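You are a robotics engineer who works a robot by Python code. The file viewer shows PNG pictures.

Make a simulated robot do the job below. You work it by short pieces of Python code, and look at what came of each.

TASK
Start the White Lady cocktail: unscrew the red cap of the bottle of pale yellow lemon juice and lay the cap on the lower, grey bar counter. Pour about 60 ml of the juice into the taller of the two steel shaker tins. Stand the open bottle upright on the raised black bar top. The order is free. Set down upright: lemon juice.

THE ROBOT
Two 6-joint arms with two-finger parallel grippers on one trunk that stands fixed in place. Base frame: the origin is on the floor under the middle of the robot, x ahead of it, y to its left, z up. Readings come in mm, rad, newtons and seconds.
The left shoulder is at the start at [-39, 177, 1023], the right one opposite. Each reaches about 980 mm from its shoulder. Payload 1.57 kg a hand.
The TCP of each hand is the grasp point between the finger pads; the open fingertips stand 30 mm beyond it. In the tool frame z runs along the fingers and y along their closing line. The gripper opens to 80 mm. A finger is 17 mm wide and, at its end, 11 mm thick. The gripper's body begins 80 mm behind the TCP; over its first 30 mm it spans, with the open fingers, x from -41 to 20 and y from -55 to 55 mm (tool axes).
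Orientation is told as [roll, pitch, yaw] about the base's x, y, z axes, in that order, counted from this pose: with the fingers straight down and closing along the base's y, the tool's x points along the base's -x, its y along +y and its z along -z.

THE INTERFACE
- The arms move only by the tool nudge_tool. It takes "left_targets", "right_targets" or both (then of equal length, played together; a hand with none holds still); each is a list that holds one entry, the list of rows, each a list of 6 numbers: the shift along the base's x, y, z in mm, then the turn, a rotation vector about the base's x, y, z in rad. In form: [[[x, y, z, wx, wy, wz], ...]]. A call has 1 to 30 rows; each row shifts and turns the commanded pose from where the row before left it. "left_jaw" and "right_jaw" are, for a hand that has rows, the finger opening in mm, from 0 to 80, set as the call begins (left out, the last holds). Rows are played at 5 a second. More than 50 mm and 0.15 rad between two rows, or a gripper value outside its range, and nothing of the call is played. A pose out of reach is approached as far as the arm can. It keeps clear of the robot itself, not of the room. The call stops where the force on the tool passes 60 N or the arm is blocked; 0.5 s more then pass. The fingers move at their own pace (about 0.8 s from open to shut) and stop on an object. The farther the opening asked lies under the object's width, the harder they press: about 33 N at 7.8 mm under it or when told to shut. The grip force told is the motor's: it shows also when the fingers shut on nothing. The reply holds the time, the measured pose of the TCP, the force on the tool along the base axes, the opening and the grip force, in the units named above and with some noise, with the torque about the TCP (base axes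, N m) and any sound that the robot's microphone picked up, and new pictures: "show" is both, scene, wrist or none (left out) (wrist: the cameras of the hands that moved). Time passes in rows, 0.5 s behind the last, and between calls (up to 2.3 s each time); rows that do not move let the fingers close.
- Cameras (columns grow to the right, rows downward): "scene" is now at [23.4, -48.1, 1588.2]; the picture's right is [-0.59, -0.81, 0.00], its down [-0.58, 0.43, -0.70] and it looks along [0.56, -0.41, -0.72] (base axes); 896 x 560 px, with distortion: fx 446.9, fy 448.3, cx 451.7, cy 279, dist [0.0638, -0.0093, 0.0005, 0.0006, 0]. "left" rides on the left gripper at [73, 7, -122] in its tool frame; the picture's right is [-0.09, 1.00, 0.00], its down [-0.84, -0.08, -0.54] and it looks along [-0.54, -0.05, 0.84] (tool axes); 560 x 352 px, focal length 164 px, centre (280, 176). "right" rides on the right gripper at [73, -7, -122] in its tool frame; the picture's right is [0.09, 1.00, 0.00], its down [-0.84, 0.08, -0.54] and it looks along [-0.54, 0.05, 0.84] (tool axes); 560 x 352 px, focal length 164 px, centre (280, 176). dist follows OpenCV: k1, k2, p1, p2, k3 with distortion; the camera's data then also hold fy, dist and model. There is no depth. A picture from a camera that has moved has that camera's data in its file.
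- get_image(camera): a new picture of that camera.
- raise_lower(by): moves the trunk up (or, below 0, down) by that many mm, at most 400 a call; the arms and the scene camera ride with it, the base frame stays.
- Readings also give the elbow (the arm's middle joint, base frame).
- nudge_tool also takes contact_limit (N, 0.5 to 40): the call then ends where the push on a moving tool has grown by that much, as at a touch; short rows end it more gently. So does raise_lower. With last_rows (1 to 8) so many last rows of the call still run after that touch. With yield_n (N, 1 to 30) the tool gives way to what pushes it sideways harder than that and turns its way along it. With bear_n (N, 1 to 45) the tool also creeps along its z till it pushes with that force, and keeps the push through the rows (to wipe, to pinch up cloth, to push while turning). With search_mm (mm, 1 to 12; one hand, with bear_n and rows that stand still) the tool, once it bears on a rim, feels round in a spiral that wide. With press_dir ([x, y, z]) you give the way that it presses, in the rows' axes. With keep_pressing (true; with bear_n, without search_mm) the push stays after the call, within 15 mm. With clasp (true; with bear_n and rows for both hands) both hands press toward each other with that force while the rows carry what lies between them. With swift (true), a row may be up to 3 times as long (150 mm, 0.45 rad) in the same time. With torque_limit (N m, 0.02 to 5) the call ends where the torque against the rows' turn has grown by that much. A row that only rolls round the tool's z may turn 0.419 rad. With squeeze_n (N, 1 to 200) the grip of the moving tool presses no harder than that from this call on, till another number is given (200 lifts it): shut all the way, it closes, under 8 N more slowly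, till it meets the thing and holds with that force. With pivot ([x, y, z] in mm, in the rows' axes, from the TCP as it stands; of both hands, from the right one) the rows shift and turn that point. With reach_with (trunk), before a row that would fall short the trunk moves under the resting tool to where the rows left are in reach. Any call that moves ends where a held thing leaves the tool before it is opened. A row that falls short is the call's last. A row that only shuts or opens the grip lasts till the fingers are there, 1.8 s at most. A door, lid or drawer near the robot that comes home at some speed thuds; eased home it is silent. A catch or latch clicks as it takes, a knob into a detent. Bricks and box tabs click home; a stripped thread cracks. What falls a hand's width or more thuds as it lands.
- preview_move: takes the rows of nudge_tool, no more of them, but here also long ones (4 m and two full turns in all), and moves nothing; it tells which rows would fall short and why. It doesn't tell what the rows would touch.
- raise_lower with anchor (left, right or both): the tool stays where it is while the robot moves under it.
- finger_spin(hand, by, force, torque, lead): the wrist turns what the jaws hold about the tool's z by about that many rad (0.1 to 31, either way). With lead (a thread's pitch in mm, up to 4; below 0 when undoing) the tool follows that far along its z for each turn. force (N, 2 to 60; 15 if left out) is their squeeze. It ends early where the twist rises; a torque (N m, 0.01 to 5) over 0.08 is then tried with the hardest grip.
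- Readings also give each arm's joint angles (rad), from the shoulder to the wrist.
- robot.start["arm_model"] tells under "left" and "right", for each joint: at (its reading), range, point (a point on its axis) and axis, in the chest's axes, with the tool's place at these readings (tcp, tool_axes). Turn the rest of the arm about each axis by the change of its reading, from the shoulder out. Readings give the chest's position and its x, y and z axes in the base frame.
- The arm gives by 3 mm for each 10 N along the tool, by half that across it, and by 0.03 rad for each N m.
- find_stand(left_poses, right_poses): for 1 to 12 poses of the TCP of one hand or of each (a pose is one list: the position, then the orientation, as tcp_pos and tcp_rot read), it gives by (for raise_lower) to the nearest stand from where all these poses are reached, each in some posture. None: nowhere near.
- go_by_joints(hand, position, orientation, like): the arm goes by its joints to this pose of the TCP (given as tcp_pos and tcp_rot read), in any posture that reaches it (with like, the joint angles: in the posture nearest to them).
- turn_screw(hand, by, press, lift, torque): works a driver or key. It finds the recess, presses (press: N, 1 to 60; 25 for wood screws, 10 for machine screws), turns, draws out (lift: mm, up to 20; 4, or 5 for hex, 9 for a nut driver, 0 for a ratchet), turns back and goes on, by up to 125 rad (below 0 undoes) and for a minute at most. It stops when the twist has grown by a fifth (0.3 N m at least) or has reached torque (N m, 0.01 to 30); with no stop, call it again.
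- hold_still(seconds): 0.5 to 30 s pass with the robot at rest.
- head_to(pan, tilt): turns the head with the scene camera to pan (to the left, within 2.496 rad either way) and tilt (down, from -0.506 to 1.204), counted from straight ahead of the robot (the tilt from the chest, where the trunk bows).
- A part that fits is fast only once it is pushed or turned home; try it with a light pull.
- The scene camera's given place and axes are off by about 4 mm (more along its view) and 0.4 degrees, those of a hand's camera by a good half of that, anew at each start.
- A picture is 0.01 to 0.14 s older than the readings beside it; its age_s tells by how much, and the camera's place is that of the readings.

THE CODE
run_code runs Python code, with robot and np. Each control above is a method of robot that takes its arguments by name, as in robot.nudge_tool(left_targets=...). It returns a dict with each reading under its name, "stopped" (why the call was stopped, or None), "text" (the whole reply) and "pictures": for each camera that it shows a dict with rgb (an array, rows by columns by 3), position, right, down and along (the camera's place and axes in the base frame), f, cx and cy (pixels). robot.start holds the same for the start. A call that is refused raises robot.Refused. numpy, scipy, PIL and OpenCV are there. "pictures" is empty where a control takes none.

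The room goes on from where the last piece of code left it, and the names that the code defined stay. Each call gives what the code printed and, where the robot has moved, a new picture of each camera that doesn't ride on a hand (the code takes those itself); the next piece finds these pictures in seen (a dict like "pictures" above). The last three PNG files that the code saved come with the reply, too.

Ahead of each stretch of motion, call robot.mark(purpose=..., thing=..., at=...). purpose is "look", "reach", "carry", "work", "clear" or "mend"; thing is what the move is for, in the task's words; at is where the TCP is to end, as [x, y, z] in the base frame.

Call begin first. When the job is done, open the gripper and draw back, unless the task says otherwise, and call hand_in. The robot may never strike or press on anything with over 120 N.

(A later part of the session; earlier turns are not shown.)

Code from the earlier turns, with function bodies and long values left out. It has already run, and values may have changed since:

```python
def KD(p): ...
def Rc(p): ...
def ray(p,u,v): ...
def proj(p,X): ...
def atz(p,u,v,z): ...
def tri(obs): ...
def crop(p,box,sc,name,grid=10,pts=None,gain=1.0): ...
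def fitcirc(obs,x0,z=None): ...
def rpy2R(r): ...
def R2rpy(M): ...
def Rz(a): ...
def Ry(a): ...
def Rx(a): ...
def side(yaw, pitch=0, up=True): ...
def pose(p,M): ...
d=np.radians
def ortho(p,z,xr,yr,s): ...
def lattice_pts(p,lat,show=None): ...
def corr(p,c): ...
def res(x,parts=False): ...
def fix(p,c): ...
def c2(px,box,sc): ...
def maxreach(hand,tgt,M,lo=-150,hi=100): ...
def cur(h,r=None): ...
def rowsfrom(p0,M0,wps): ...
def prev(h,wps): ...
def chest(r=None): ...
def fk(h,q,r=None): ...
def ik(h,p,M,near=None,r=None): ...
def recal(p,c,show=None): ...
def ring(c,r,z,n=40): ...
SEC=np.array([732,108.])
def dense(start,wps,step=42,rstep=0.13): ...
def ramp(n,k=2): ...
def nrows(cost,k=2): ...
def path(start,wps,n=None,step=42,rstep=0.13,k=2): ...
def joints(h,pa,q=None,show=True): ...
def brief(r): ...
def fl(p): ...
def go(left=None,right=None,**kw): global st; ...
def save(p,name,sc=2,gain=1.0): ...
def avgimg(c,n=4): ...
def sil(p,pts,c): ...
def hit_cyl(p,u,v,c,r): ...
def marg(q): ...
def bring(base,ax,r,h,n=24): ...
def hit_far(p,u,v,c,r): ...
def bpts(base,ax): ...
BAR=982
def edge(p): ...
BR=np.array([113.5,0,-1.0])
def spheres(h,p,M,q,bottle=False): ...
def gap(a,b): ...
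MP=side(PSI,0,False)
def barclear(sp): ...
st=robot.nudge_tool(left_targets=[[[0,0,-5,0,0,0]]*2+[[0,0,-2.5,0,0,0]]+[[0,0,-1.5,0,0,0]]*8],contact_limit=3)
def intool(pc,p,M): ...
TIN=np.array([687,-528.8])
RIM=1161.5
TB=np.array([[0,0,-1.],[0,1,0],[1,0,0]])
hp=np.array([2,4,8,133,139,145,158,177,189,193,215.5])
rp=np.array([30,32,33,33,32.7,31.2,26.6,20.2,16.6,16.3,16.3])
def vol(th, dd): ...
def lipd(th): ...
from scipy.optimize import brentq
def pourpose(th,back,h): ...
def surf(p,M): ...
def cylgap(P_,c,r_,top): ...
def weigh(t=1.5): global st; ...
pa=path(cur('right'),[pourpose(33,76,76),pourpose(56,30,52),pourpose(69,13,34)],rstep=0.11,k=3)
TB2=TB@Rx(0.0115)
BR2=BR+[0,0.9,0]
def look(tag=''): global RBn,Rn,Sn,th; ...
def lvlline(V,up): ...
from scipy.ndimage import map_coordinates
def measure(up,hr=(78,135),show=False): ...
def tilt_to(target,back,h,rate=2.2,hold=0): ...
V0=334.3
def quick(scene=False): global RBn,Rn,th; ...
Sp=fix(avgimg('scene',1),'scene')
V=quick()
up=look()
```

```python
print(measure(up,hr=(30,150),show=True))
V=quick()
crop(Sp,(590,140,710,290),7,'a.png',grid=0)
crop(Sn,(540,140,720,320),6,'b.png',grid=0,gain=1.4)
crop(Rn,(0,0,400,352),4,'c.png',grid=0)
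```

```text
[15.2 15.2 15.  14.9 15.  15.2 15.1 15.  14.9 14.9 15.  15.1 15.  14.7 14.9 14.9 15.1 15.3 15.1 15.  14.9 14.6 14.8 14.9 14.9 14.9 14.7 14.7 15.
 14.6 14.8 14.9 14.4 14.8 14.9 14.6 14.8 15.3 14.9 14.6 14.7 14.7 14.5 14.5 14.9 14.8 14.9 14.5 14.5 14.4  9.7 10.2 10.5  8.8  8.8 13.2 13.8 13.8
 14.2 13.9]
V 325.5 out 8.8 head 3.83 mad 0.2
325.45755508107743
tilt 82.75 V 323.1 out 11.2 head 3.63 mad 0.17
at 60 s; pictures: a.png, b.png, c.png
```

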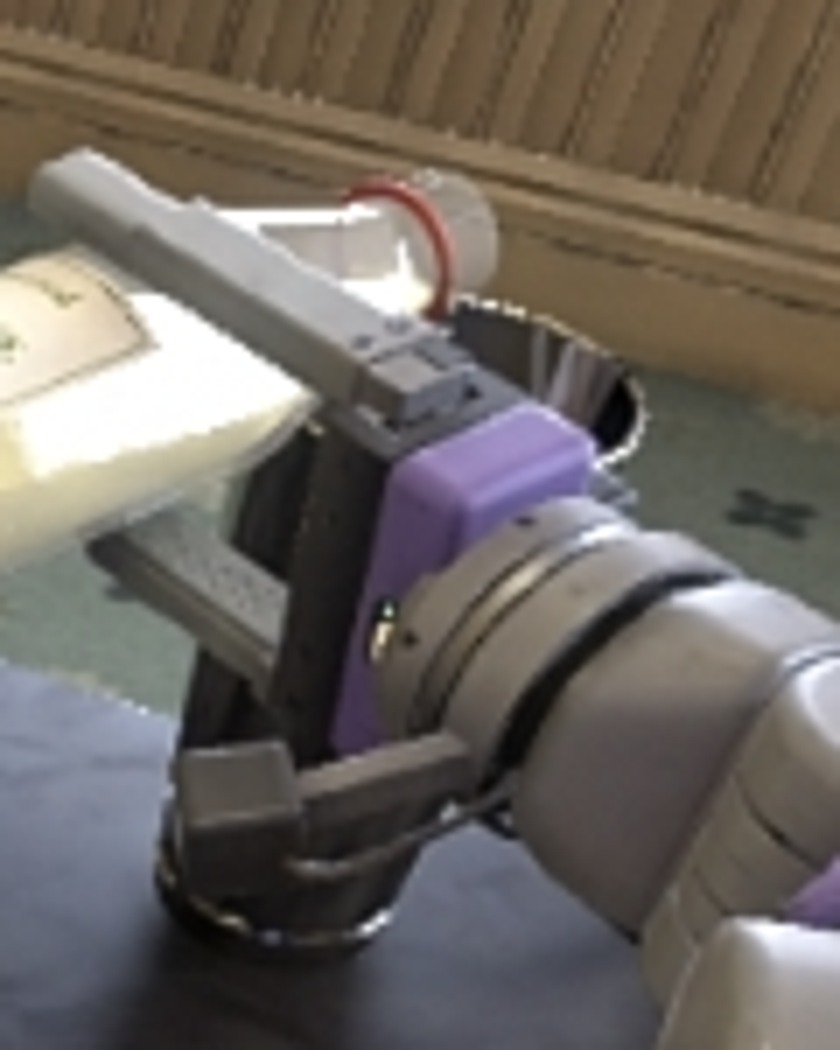

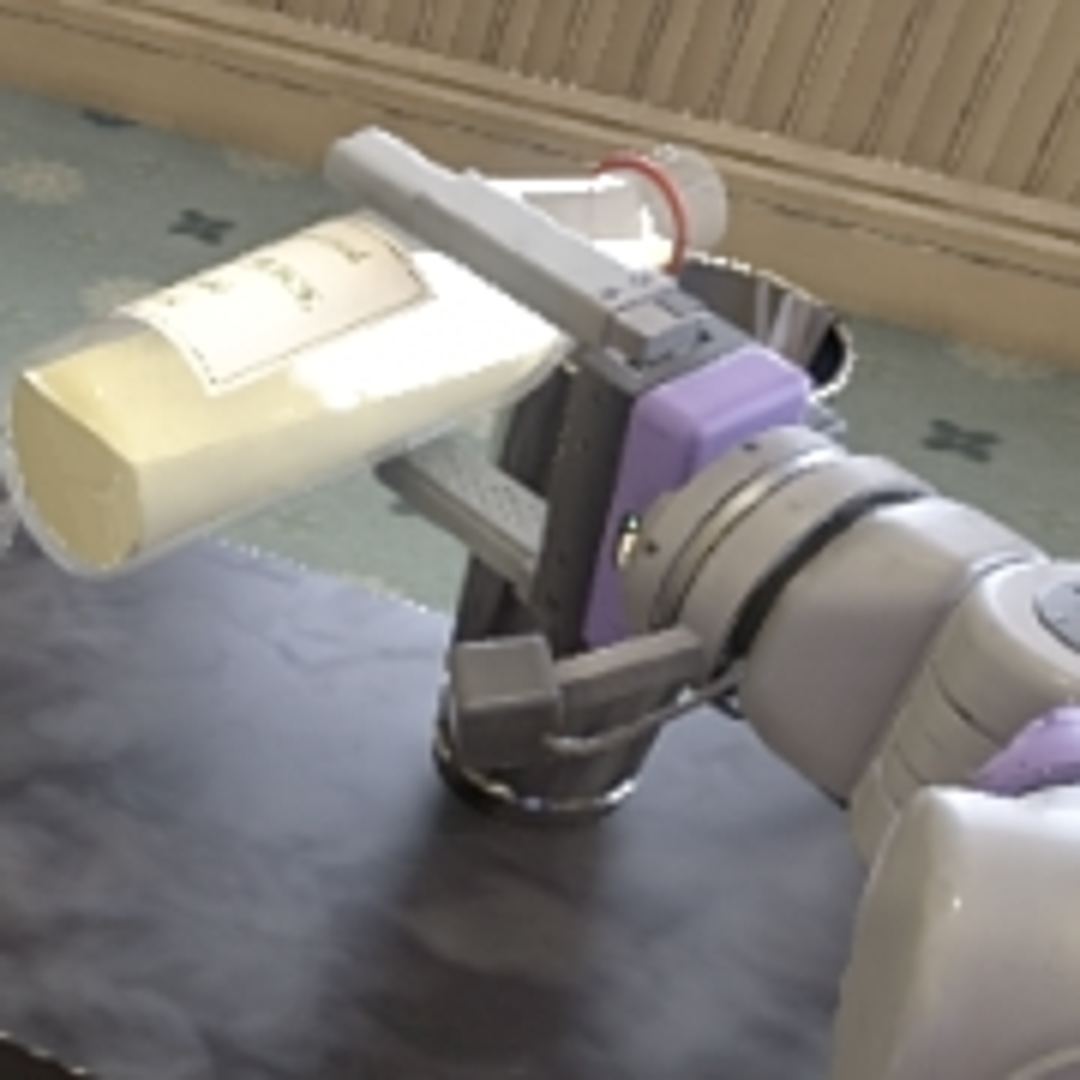

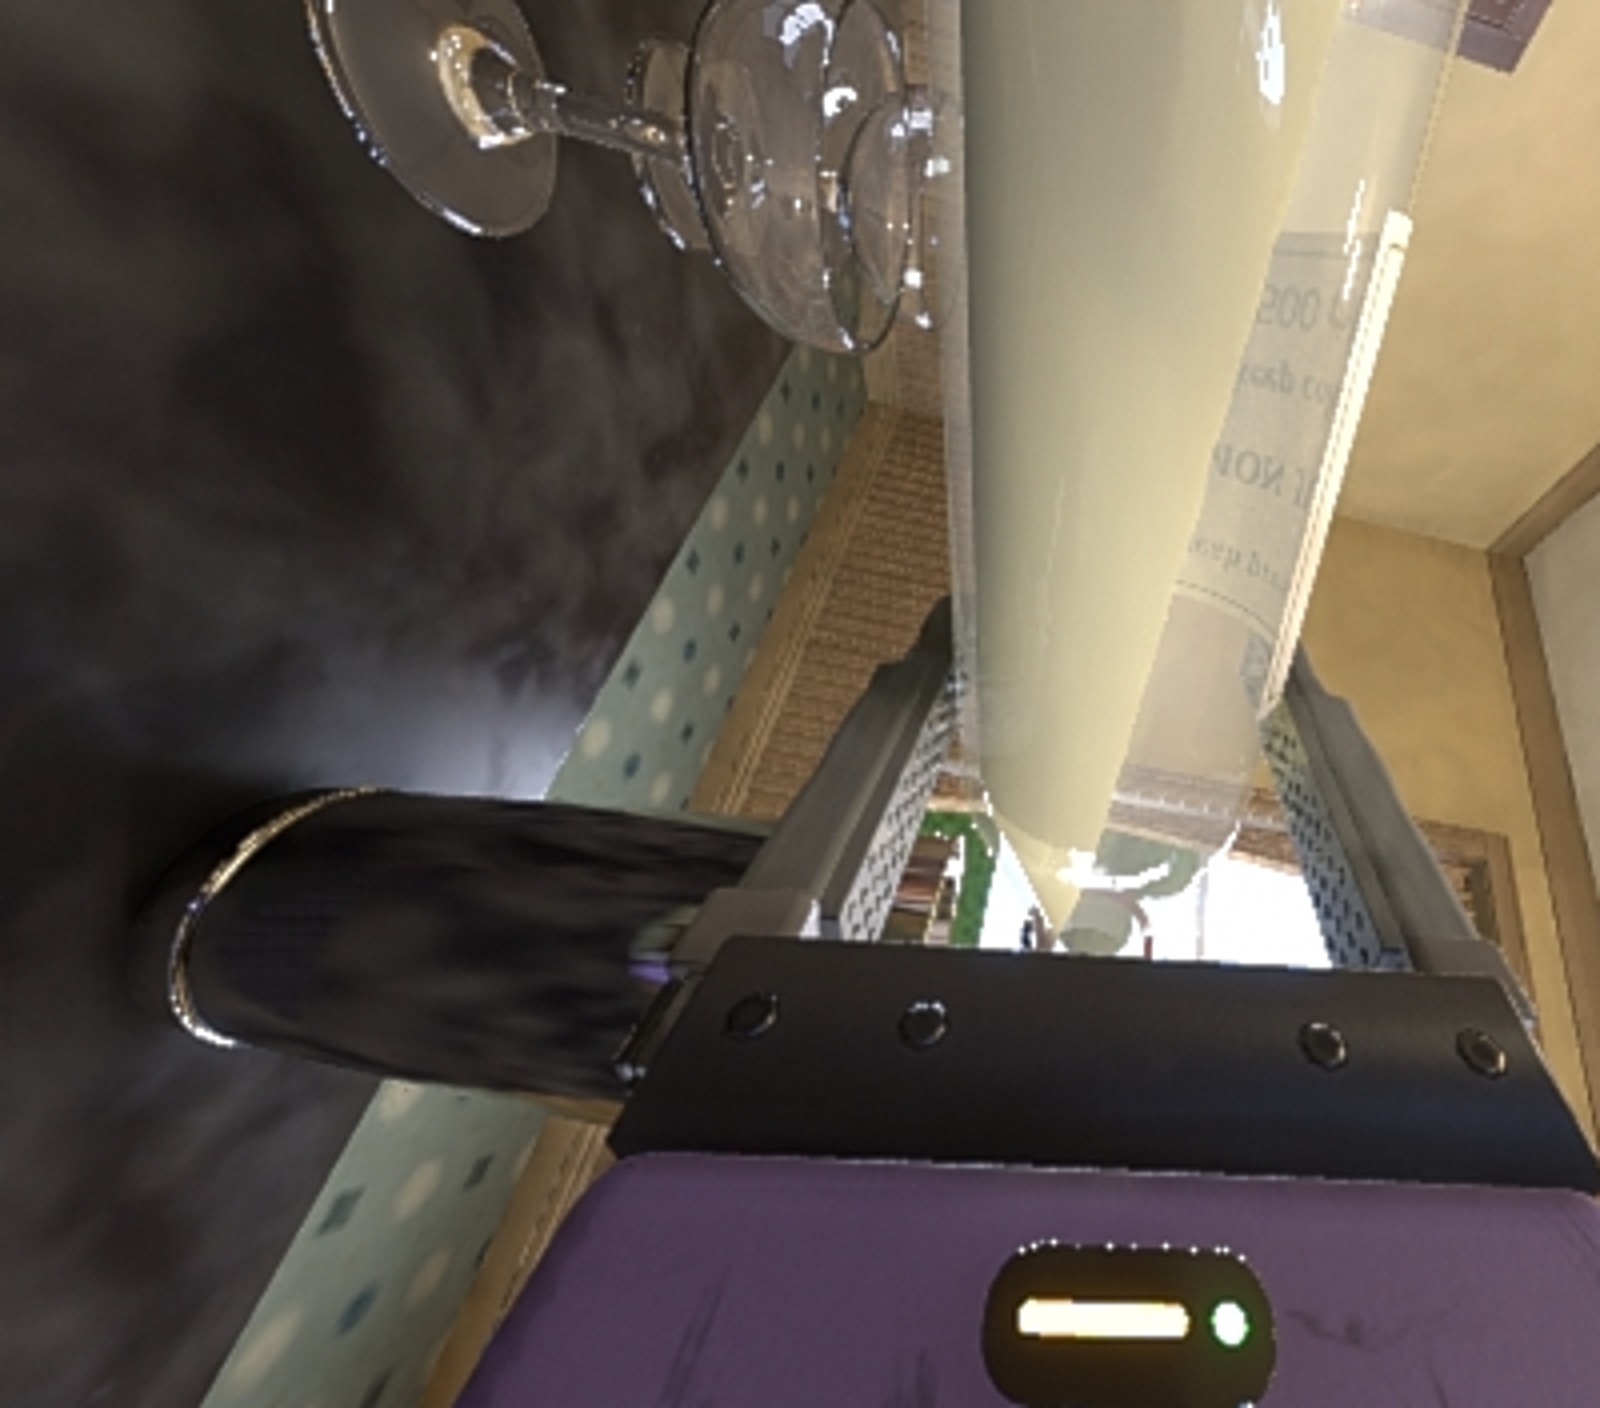

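```python
def quick2(r):
    global Rn,RBn,th
    Rn=fix(r['pictures']['right'],'right'); p,M=cur('right')
    RBn=intool(intool(Rn,p,M),BR2,TB2); up=(M@TB2).T@[0,0,1.]; th=np.arctan2(up[1],up[2])
    print('t',r.get('time_s'),'tilt',np.degrees(th).round(2),end=' '); return 334-measure(up,hr=(60,125))
tilt_to(85.05,None,None,rate=1.0)
hist=[]; Sp=None
for i in range(25):
    if i==1: Sp=fix(avgimg('scene',1),'scene')
    out=quick2(robot.get_image(camera='right')); hist.append(out)
    rate=hist[-1]-hist[-2] if len(hist)>1 else 0
    if out+max(rate,0)>=58.5: break
    if len(hist)>4 and hist[-1]-hist[-4]<0.7: break
if out>50:
    tilt_to(79.4,None,None,rate=3)
    quick2(robot.get_image(camera='right'))
if Sp: crop(Sp,(590,140,710,290),7,'a.png',grid=0)
crop(Rn,(0,0,400,352),3,'c.png',grid=0)
```

```text
min gap 16
t 60.9 stopped None
left [420.6, 22.5, 960.5] [-0.002, -0.004, 1.231] F [-0.4, 1.2, 0.2] T [0.01, -0.01, 0.01] open 56.2 0.1 q [-0.34, 0.22, 0.0, 1.986, -0.042, 1.464, 1.571]
right [658.8, -417.1, 1195.7] [1.563, -0.095, -1.309] F [0.1, 0.1, -3.7] T [-0.12, 0.0, 0.01] open 67.4 33.1 q [0.572, 0.436, 0.0, 1.841, 1.705, 0.84, -0.215]
chest [-69.1, 0.3, 1027.1] {"right joints allow a turn about the tool's z of": [3.142, -2.793]}
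t None tilt 85.22 V 308.4 out 25.9 head 7.56 mad 0.15
t None tilt 85.22 V 288.8 out 45.5 head 5.94 mad 0.08
at 63 s; pictures: scene, a.png, c.png
```

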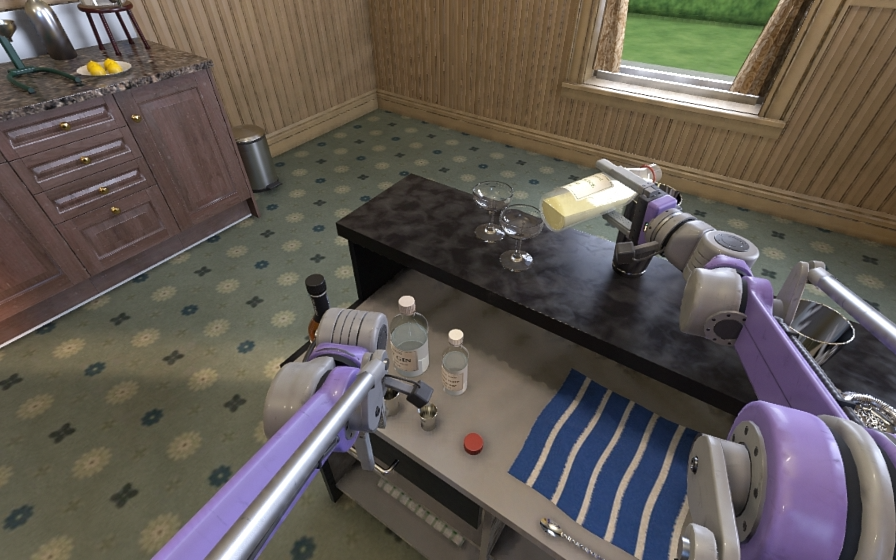

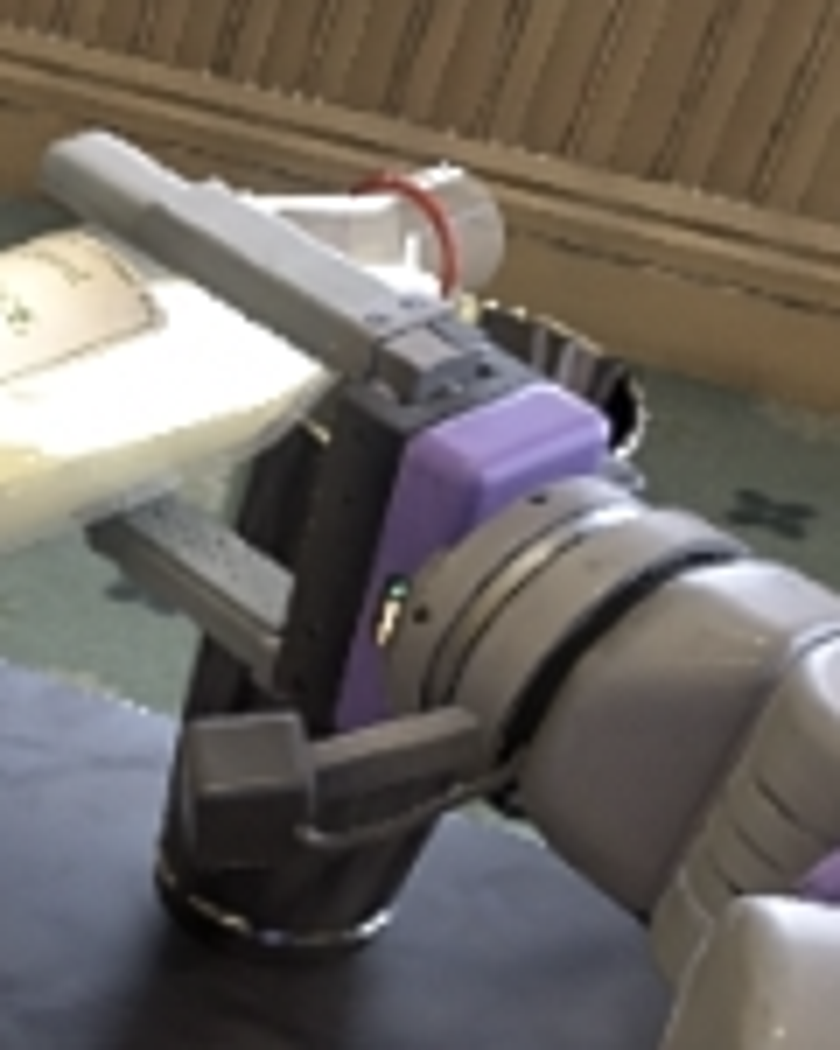

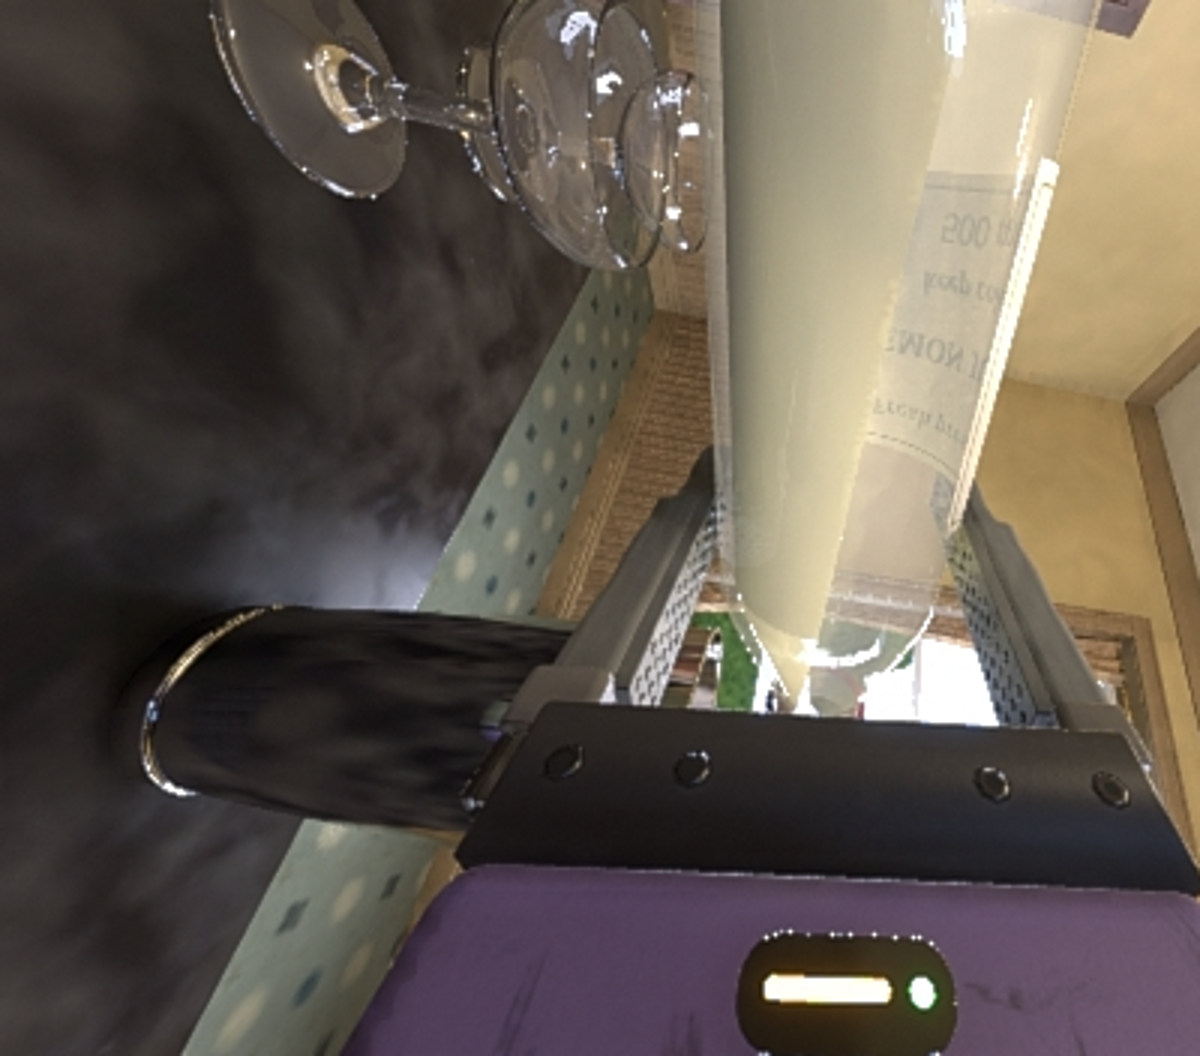

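```python
tilt_to(79.4,None,None,rate=3)
quick2(robot.get_image(camera='right'))
up=look(); V=measure(up,hr=(60,125),show=True)
crop(RBn,(200,0,400,250),4,'a.png',grid=20,pts=proj(RBn,lvlline(V,up)))
```

```text
min gap 14
t 66.6 stopped None
left [420.5, 22.6, 960.6] [-0.002, -0.004, 1.231] F [0.0, -0.6, -0.3] T [-0.01, 0.02, 0.0] open 56.2 0.1 q [-0.34, 0.22, 0.0, 1.986, -0.042, 1.464, 1.571]
right [660.4, -416.4, 1185.1] [1.567, -0.194, -1.308] F [-0.8, -0.4, -3.5] T [-0.16, -0.04, 0.0] open 67.4 33.7 q [0.569, 0.449, 0.0, 1.871, 1.71, 0.836, -0.316]
chest [-69.2, 0.4, 1027.1] {"right joints allow a turn about the tool's z of": [3.316, -2.618]}
t None tilt 79.54 V 278.8 out 55.5 head -7.31 mad 0.4
tilt 79.54 up [-0.004  0.983  0.181] lip rel (along tool z, back, height) [ 2.433 12.119 25.687]
[15.8 15.5 15.5 15.8 15.2 15.4 15.7 15.7 15.4 15.4 15.4 15.3 15.1 15.1 15.4 15.3 15.7 16.1 15.5 15.2 14.9 15.6 15.1 16.1 15.6 15.2 15.6 15.6 15.6
 15.4 15.8 15.5 15.4]
V 275.4 out 58.9 head -7.62 mad 0.15
at 68 s; pictures: scene, a.png
```

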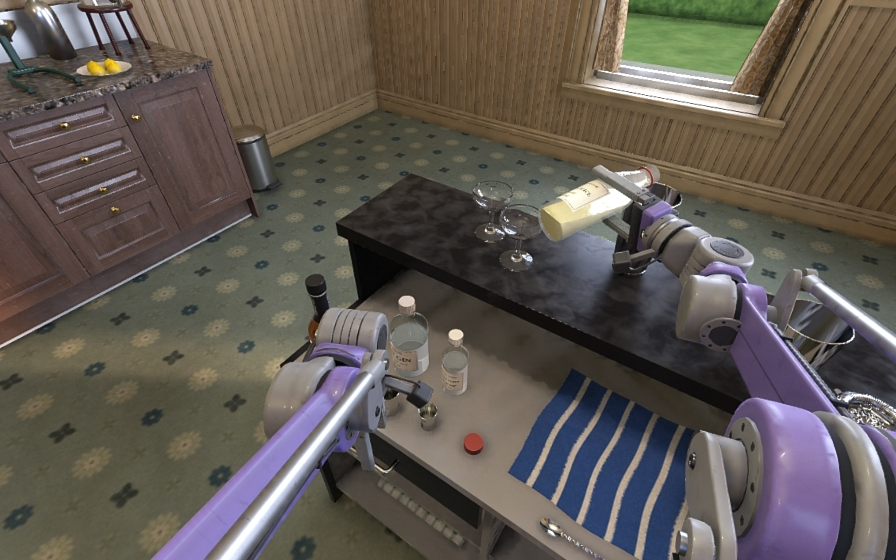

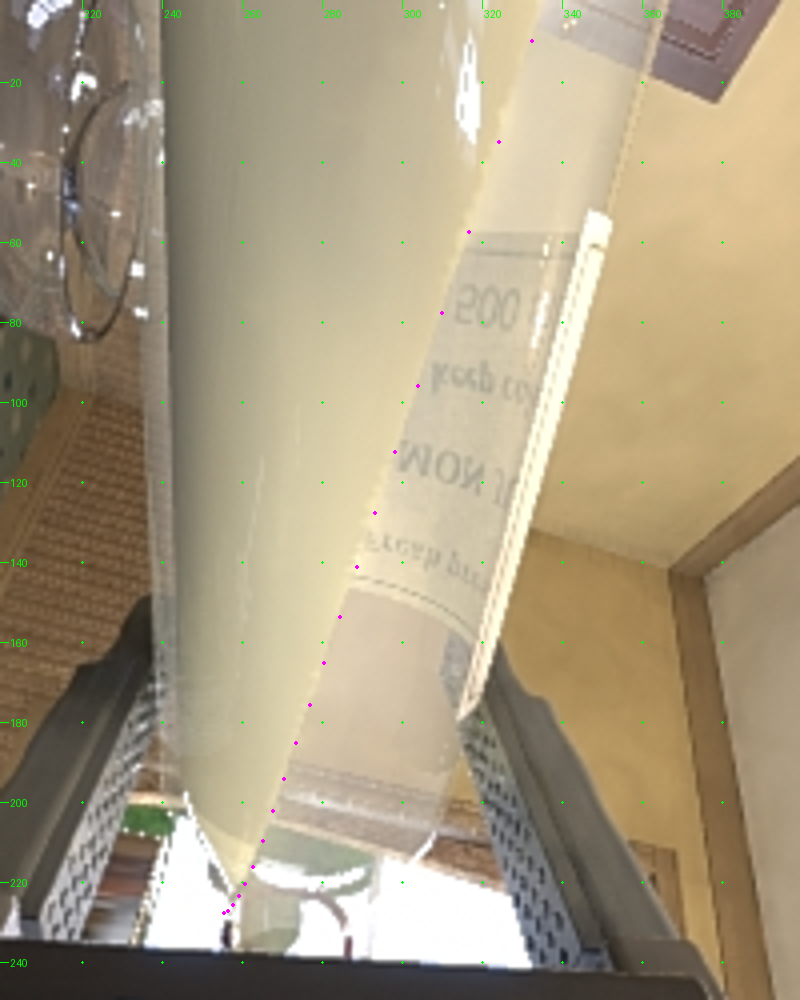

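```python
MF=side(d(9),0,False)@Rz(-0.0115); SP=np.array([614,-398.])
pf=np.r_[SP,BAR+114+13]
wps=[pourpose(60,28,50),([640,-394,1155],side(d(13),0,False)@Rz(d(32))),([618,-397,1130],side(d(10),0,False)@Rz(d(6))),(pf,MF)]
pa=path(cur('right'),wps,rstep=0.12,step=14,k=2)
for (p,M),q in zip(pa,joints('right',pa,show=False)):
    P_=surf(p,M); cam=p+M@np.array([102,-7,-135.]); f=fk('right',q)
    print(p.round(),round(np.degrees(np.arccos(min(1,-M[2,0]))),1),'tin',round(cylgap(P_,TIN,48,RIM)),'coupe',round(cylgap(P_,[753,-305],52,1102)),'low',round(P_[:,2].min()-BAR),'cam',round(cam[2]-BAR),'short',round(np.linalg.norm(f['wc'][:2]-[400,-625])))
t=robot.preview_move(right_targets=[rowsfrom(*cur('right'),pa)])['text']; print(t)
if t.startswith('every') and min(cylgap(surf(*a),TIN,48,RIM) for a in pa)>9:
    robot.mark(purpose='carry',thing='bottle of lemon juice',at=fl(pf-[0,0,13]))
    go(right=pa); weigh(1.0)
    up=look()
    crop(RBn,(220,100,360,220),9,'a.png',pts=proj(RBn,np.vstack([ring([0,0],33,99.7,36),ring([0,0],33,99.7-17.6,36)])))
    crop(Sn,(520,160,800,400),5,'b.png',grid=0,gain=1.3)
```

```text
[ 660. -416. 1184.] 76.7 tin 15 coupe 56 low 145 cam 172 short 160
[ 659. -414. 1182.] 72.5 tin 18 coupe 51 low 135 cam 163 short 161
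[ 658. -411. 1178.] 66.0 tin 22 coupe 44 low 122 cam 148 short 163
[ 656. -408. 1174.] 59.6 tin 26 coupe 40 low 108 cam 135 short 166
[ 653. -404. 1170.] 53.1 tin 31 coupe 38 low 95 cam 121 short 170
[ 650. -400. 1166.] 46.7 tin 38 coupe 39 low 84 cam 109 short 175
[ 646. -396. 1161.] 40.3 tin 44 coupe 41 low 73 cam 97 short 179
[ 641. -394. 1157.] 33.9 tin 49 coupe 44 low 63 cam 86 short 183
[ 637. -394. 1151.] 27.5 tin 47 coupe 49 low 54 cam 76 short 184
[ 631. -395. 1147.] 21.1 tin 46 coupe 56 low 48 cam 67 short 186
[ 625. -396. 1141.] 14.7 tin 45 coupe 63 low 41 cam 59 short 187
[ 620. -397. 1134.] 8.3 tin 45 coupe 71 low 35 cam 50 short 189
[ 616. -397. 1122.] 2.8 tin 46 coupe 71 low 25 cam 38 short 191
[ 615. -398. 1113.] 0.4 tin 46 coupe 71 low 18 cam 29 short 192
[ 614. -398. 1109.] 0.7 tin 46 coupe 72 low 13 cam 25 short 193
every row is in reach
t 71.5 stopped None
left [420.5, 22.6, 960.6] [-0.002, -0.004, 1.231] F [-0.1, -0.8, -1.3] T [0.01, -0.01, 0.02] open 56.2 0.0 q [-0.34, 0.22, 0.0, 1.986, -0.042, 1.464, 1.571]
right [612.0, -398.3, 1108.4] [-1.59, -1.553, 1.75] F [-0.3, 0.2, -3.2] T [-0.02, 0.02, 0.01] open 67.4 33.2 q [0.548, 0.405, 0.0, 2.185, 1.738, 0.717, -1.733]
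chest [-69.2, 0.4, 1027.1] {"right joints allow a turn about the tool's z of": [4.712, -1.222]}
t 72.5 {'left_force': [0.2, -0.3, 0.5], 'left_mean force': [-0.16, -0.07, 0.0], 'right_force': [0.6, -0.8, -3.3], 'right_mean force': [-0.04, -0.11, -3.27]}
tilt -0.3 up [ 0.    -0.005  1.   ] lip rel (along tool z, back, height) [-41.365 129.392  49.084]
at 72 s; pictures: scene, a.png, b.png
```

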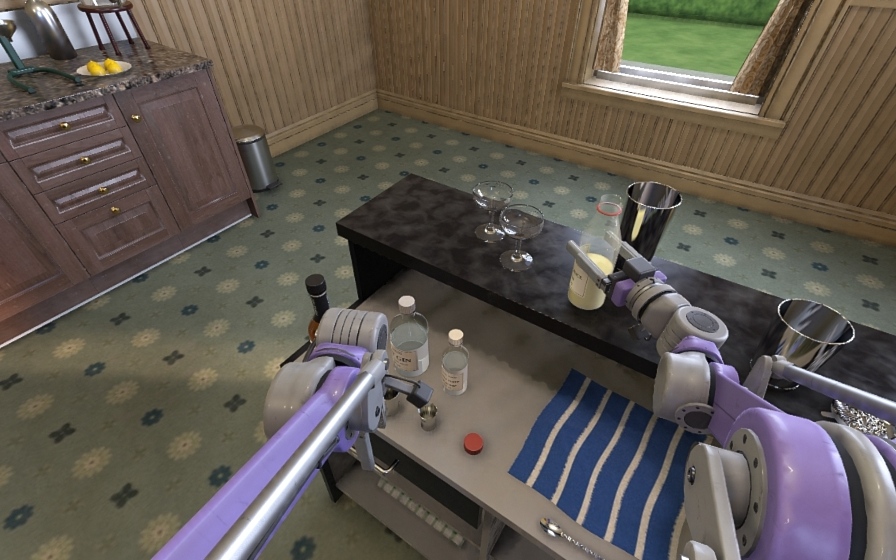

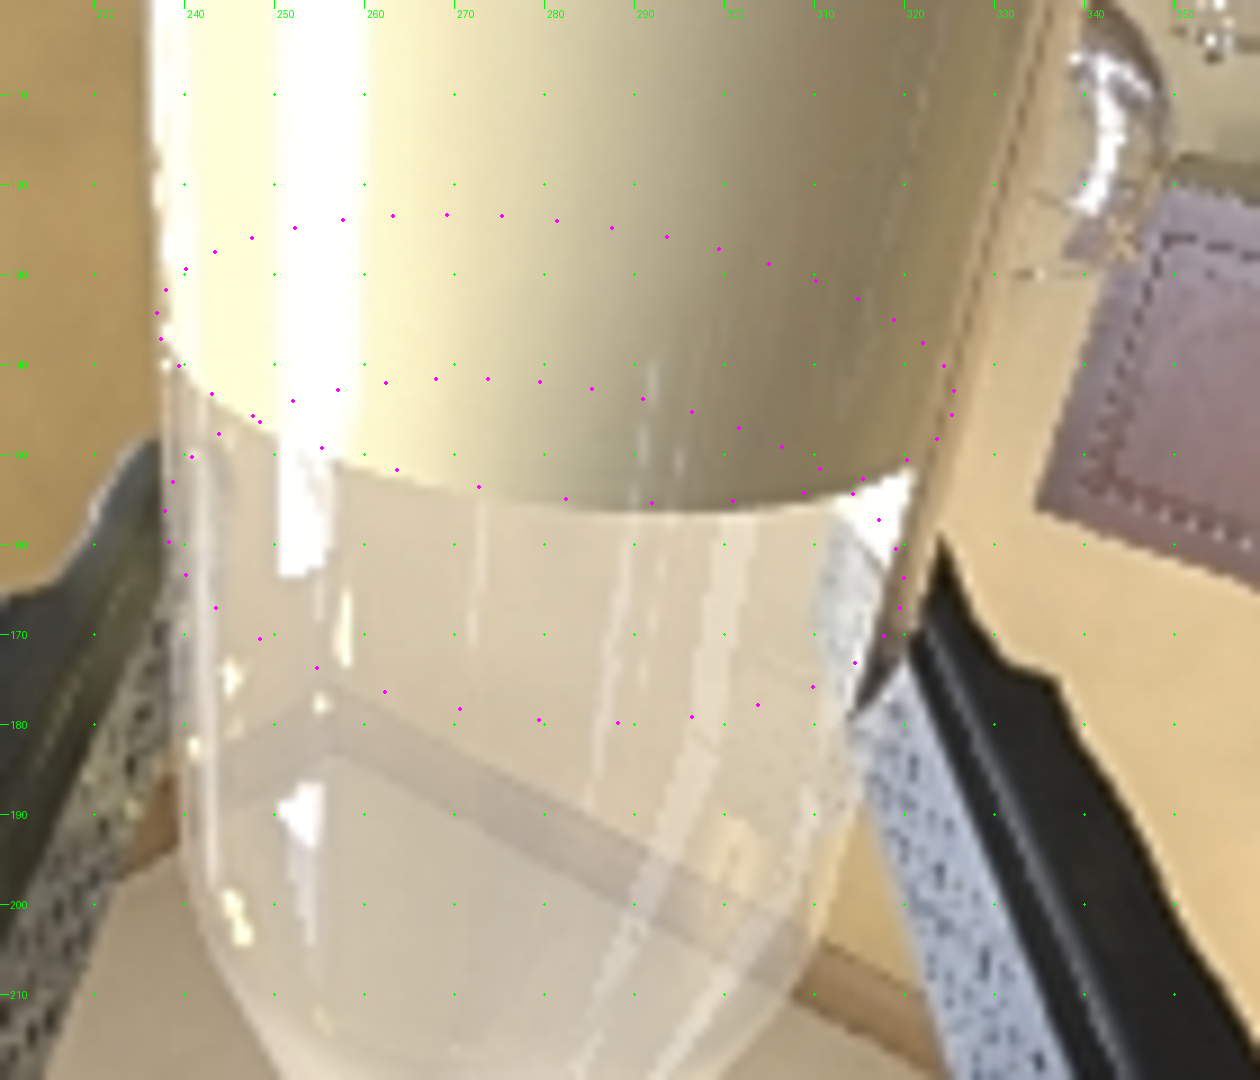

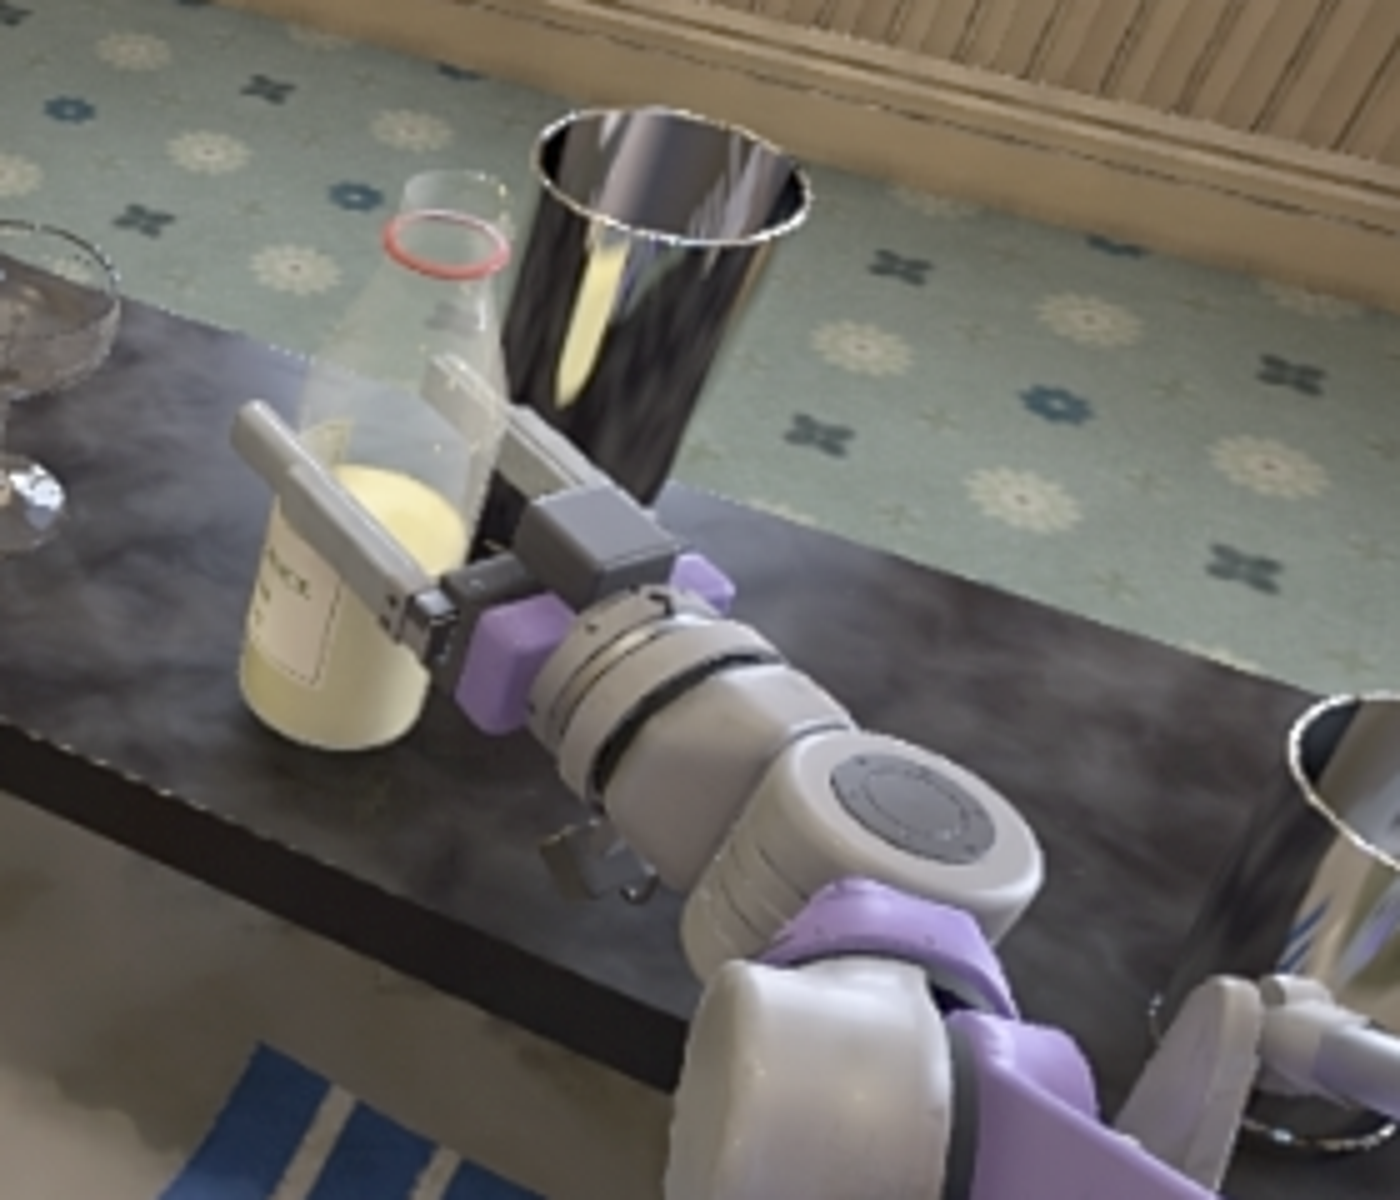

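```python
w=0.005*cur('right')[1][:,2]
rows=[[0,0,-4,*map(float,w)],[0,0,-3,0,0,0]]+[[0,0,-1.5,0,0,0]]*9
st=robot.nudge_tool(right_targets=[rows],contact_limit=4); brief(st)
weigh(0.6)
up=look()
crop(Sn,(520,160,800,400),4,'b.png',grid=0,gain=1.3)
save(Rn,'a.png',2)
```

```text
t 74.1 stopped stopped in row 6 (right hand): the force on the tool changed by as much as was asked; the commanded pose now lies on the row's line, as far along as the tool got
left [420.2, 22.7, 960.5] [-0.002, -0.004, 1.231] F [-0.6, 0.3, -0.5] T [-0.03, 0.03, -0.03] open 56.2 0.3 q [-0.34, 0.22, 0.0, 1.986, -0.042, 1.464, 1.571]
right [611.4, -399.0, 1098.6] [-2.193, -1.56, 2.352] F [-0.3, -0.2, 0.1] T [0.01, -0.1, -0.01] open 67.4 33.8 q [0.546, 0.426, 0.0, 2.215, 1.747, 0.716, -1.73]
chest [-69.5, 0.6, 1027.0] {"right joints allow a turn about the tool's z of": [4.712, -1.222], 'stopped in row 6 (right hand)': "the force on the tool changed by as much as was asked; the commanded pose now lies on the row's line, as far along as the tool got"}
t 74.7 {'left_force': [-0.4, -0.4, 0.4], 'left_mean force': [0.04, -0.28, -0.16], 'right_force': [-0.3, -0.3, 0.7], 'right_mean force': [-0.19, 0.15, -0.02]}
tilt 0.19 up [0.005 0.003 1.   ] lip rel (along tool z, back, height) [-42.583 128.107  39.033]
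at 75 s; pictures: scene, b.png, a.png
```

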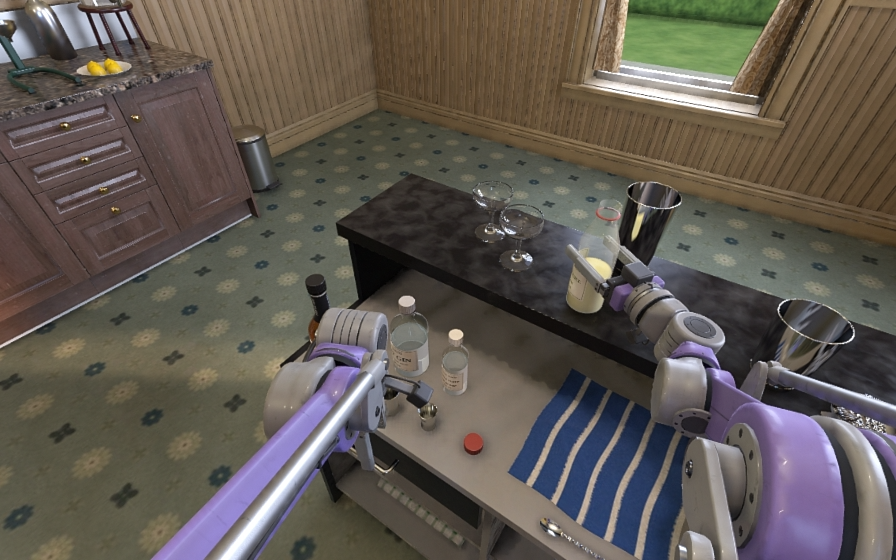

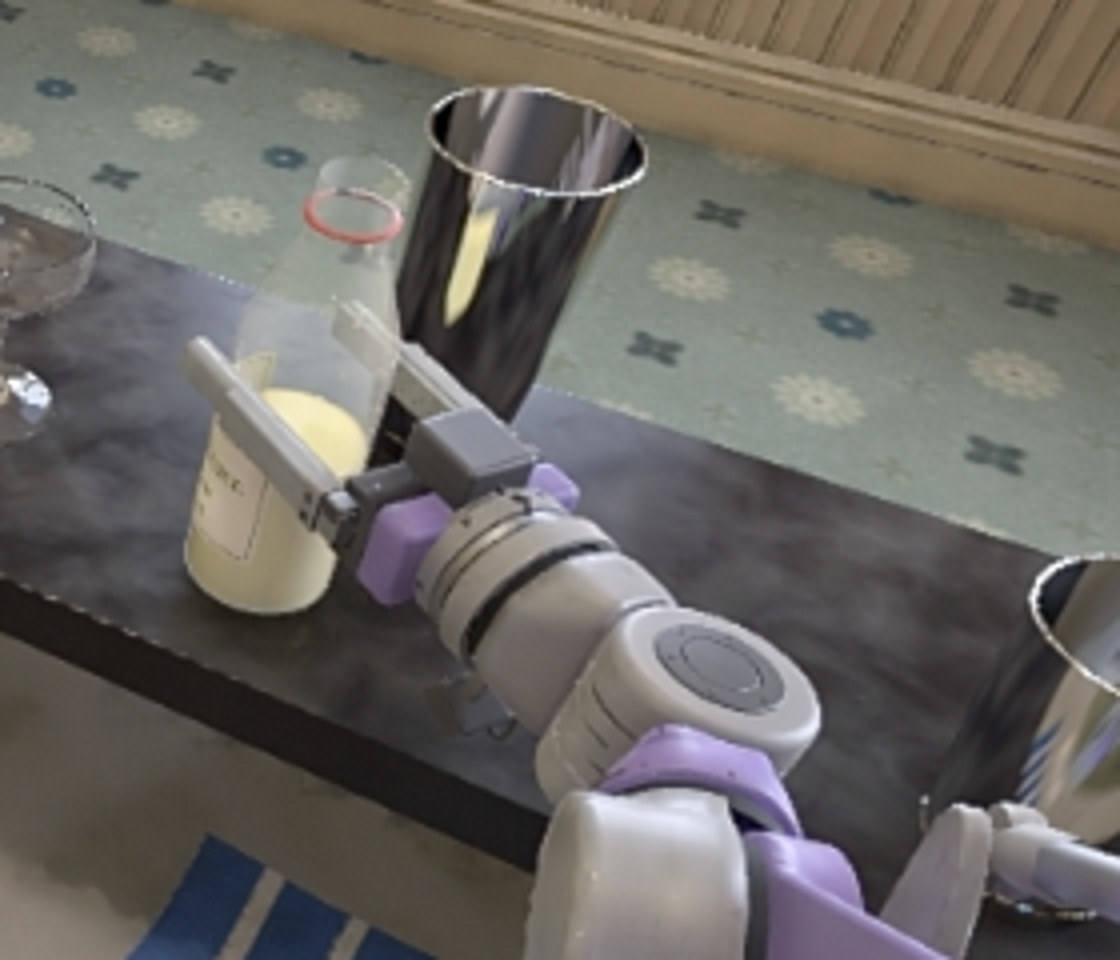

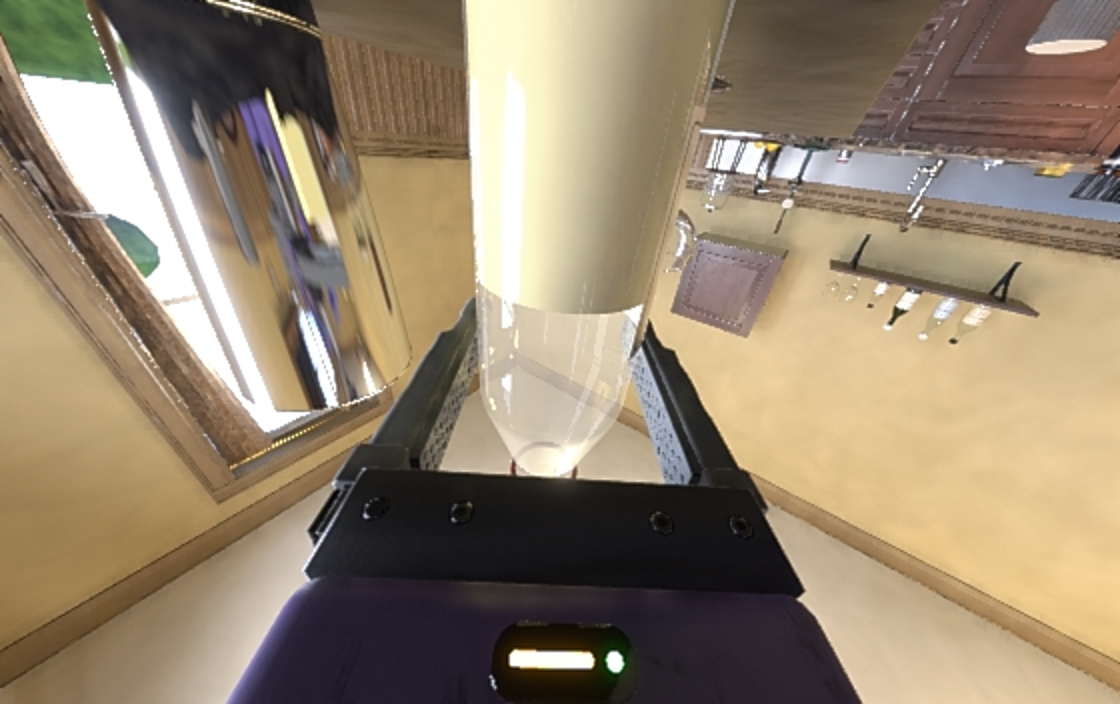

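```python
p,M=cur('right'); zt=M[:,2]*[1,1,0]
end=p-zt*160+M[:,1]*25+[0,0,45]
pa=[(p,M)]+path((p,M),[(p-zt*45+[0,0,8],M),(p-zt*85+[0,0,20],M),(end,M)],step=28)
t=robot.preview_move(right_targets=[rowsfrom(p,M,pa)])['text']; print(t)
if t.startswith('every'):
    robot.mark(purpose='clear',thing='bottle of lemon juice',at=fl(end))
    go(right=pa,right_jaw=80)
    Sn=fix(avgimg('scene',3),'scene'); Rn=fix(avgimg('right',3),'right'); Ln=fix(avgimg('left',3),'left')
    pts=np.vstack([ring([690,-530],46.7,1159,16),ring(SEC,18,1020,10),ring([645.2,-151.1],27.4,730,10),ring([728.6,-62.1],42.3,730,10)])
    crop(Sn,(260,150,896,520),3,'a.png',grid=0,pts=proj(Sn,pts),gain=1.2); save(Rn,'b.png',2); save(Ln,'c.png',2)
```

```text
every row is in reach
t 78.2 stopped None
left [420.4, 22.7, 960.6] [-0.002, -0.004, 1.231] F [0.5, 0.0, 0.4] T [0.01, -0.02, 0.0] open 56.2 0.0 q [-0.34, 0.22, 0.0, 1.986, -0.042, 1.464, 1.571]
right [449.8, -400.0, 1142.4] [-2.165, -1.563, 2.325] F [-0.3, 0.3, 0.4] T [-0.01, -0.02, 0.0] open 80.1 0.1 q [0.791, 0.04, 0.0, 2.229, 1.71, 0.956, -1.677]
chest [-69.3, 0.5, 1027.1] {"right joints allow a turn about the tool's z of": [4.538, -1.222]}
at 78 s; pictures: scene, a.png, b.png, c.png
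```

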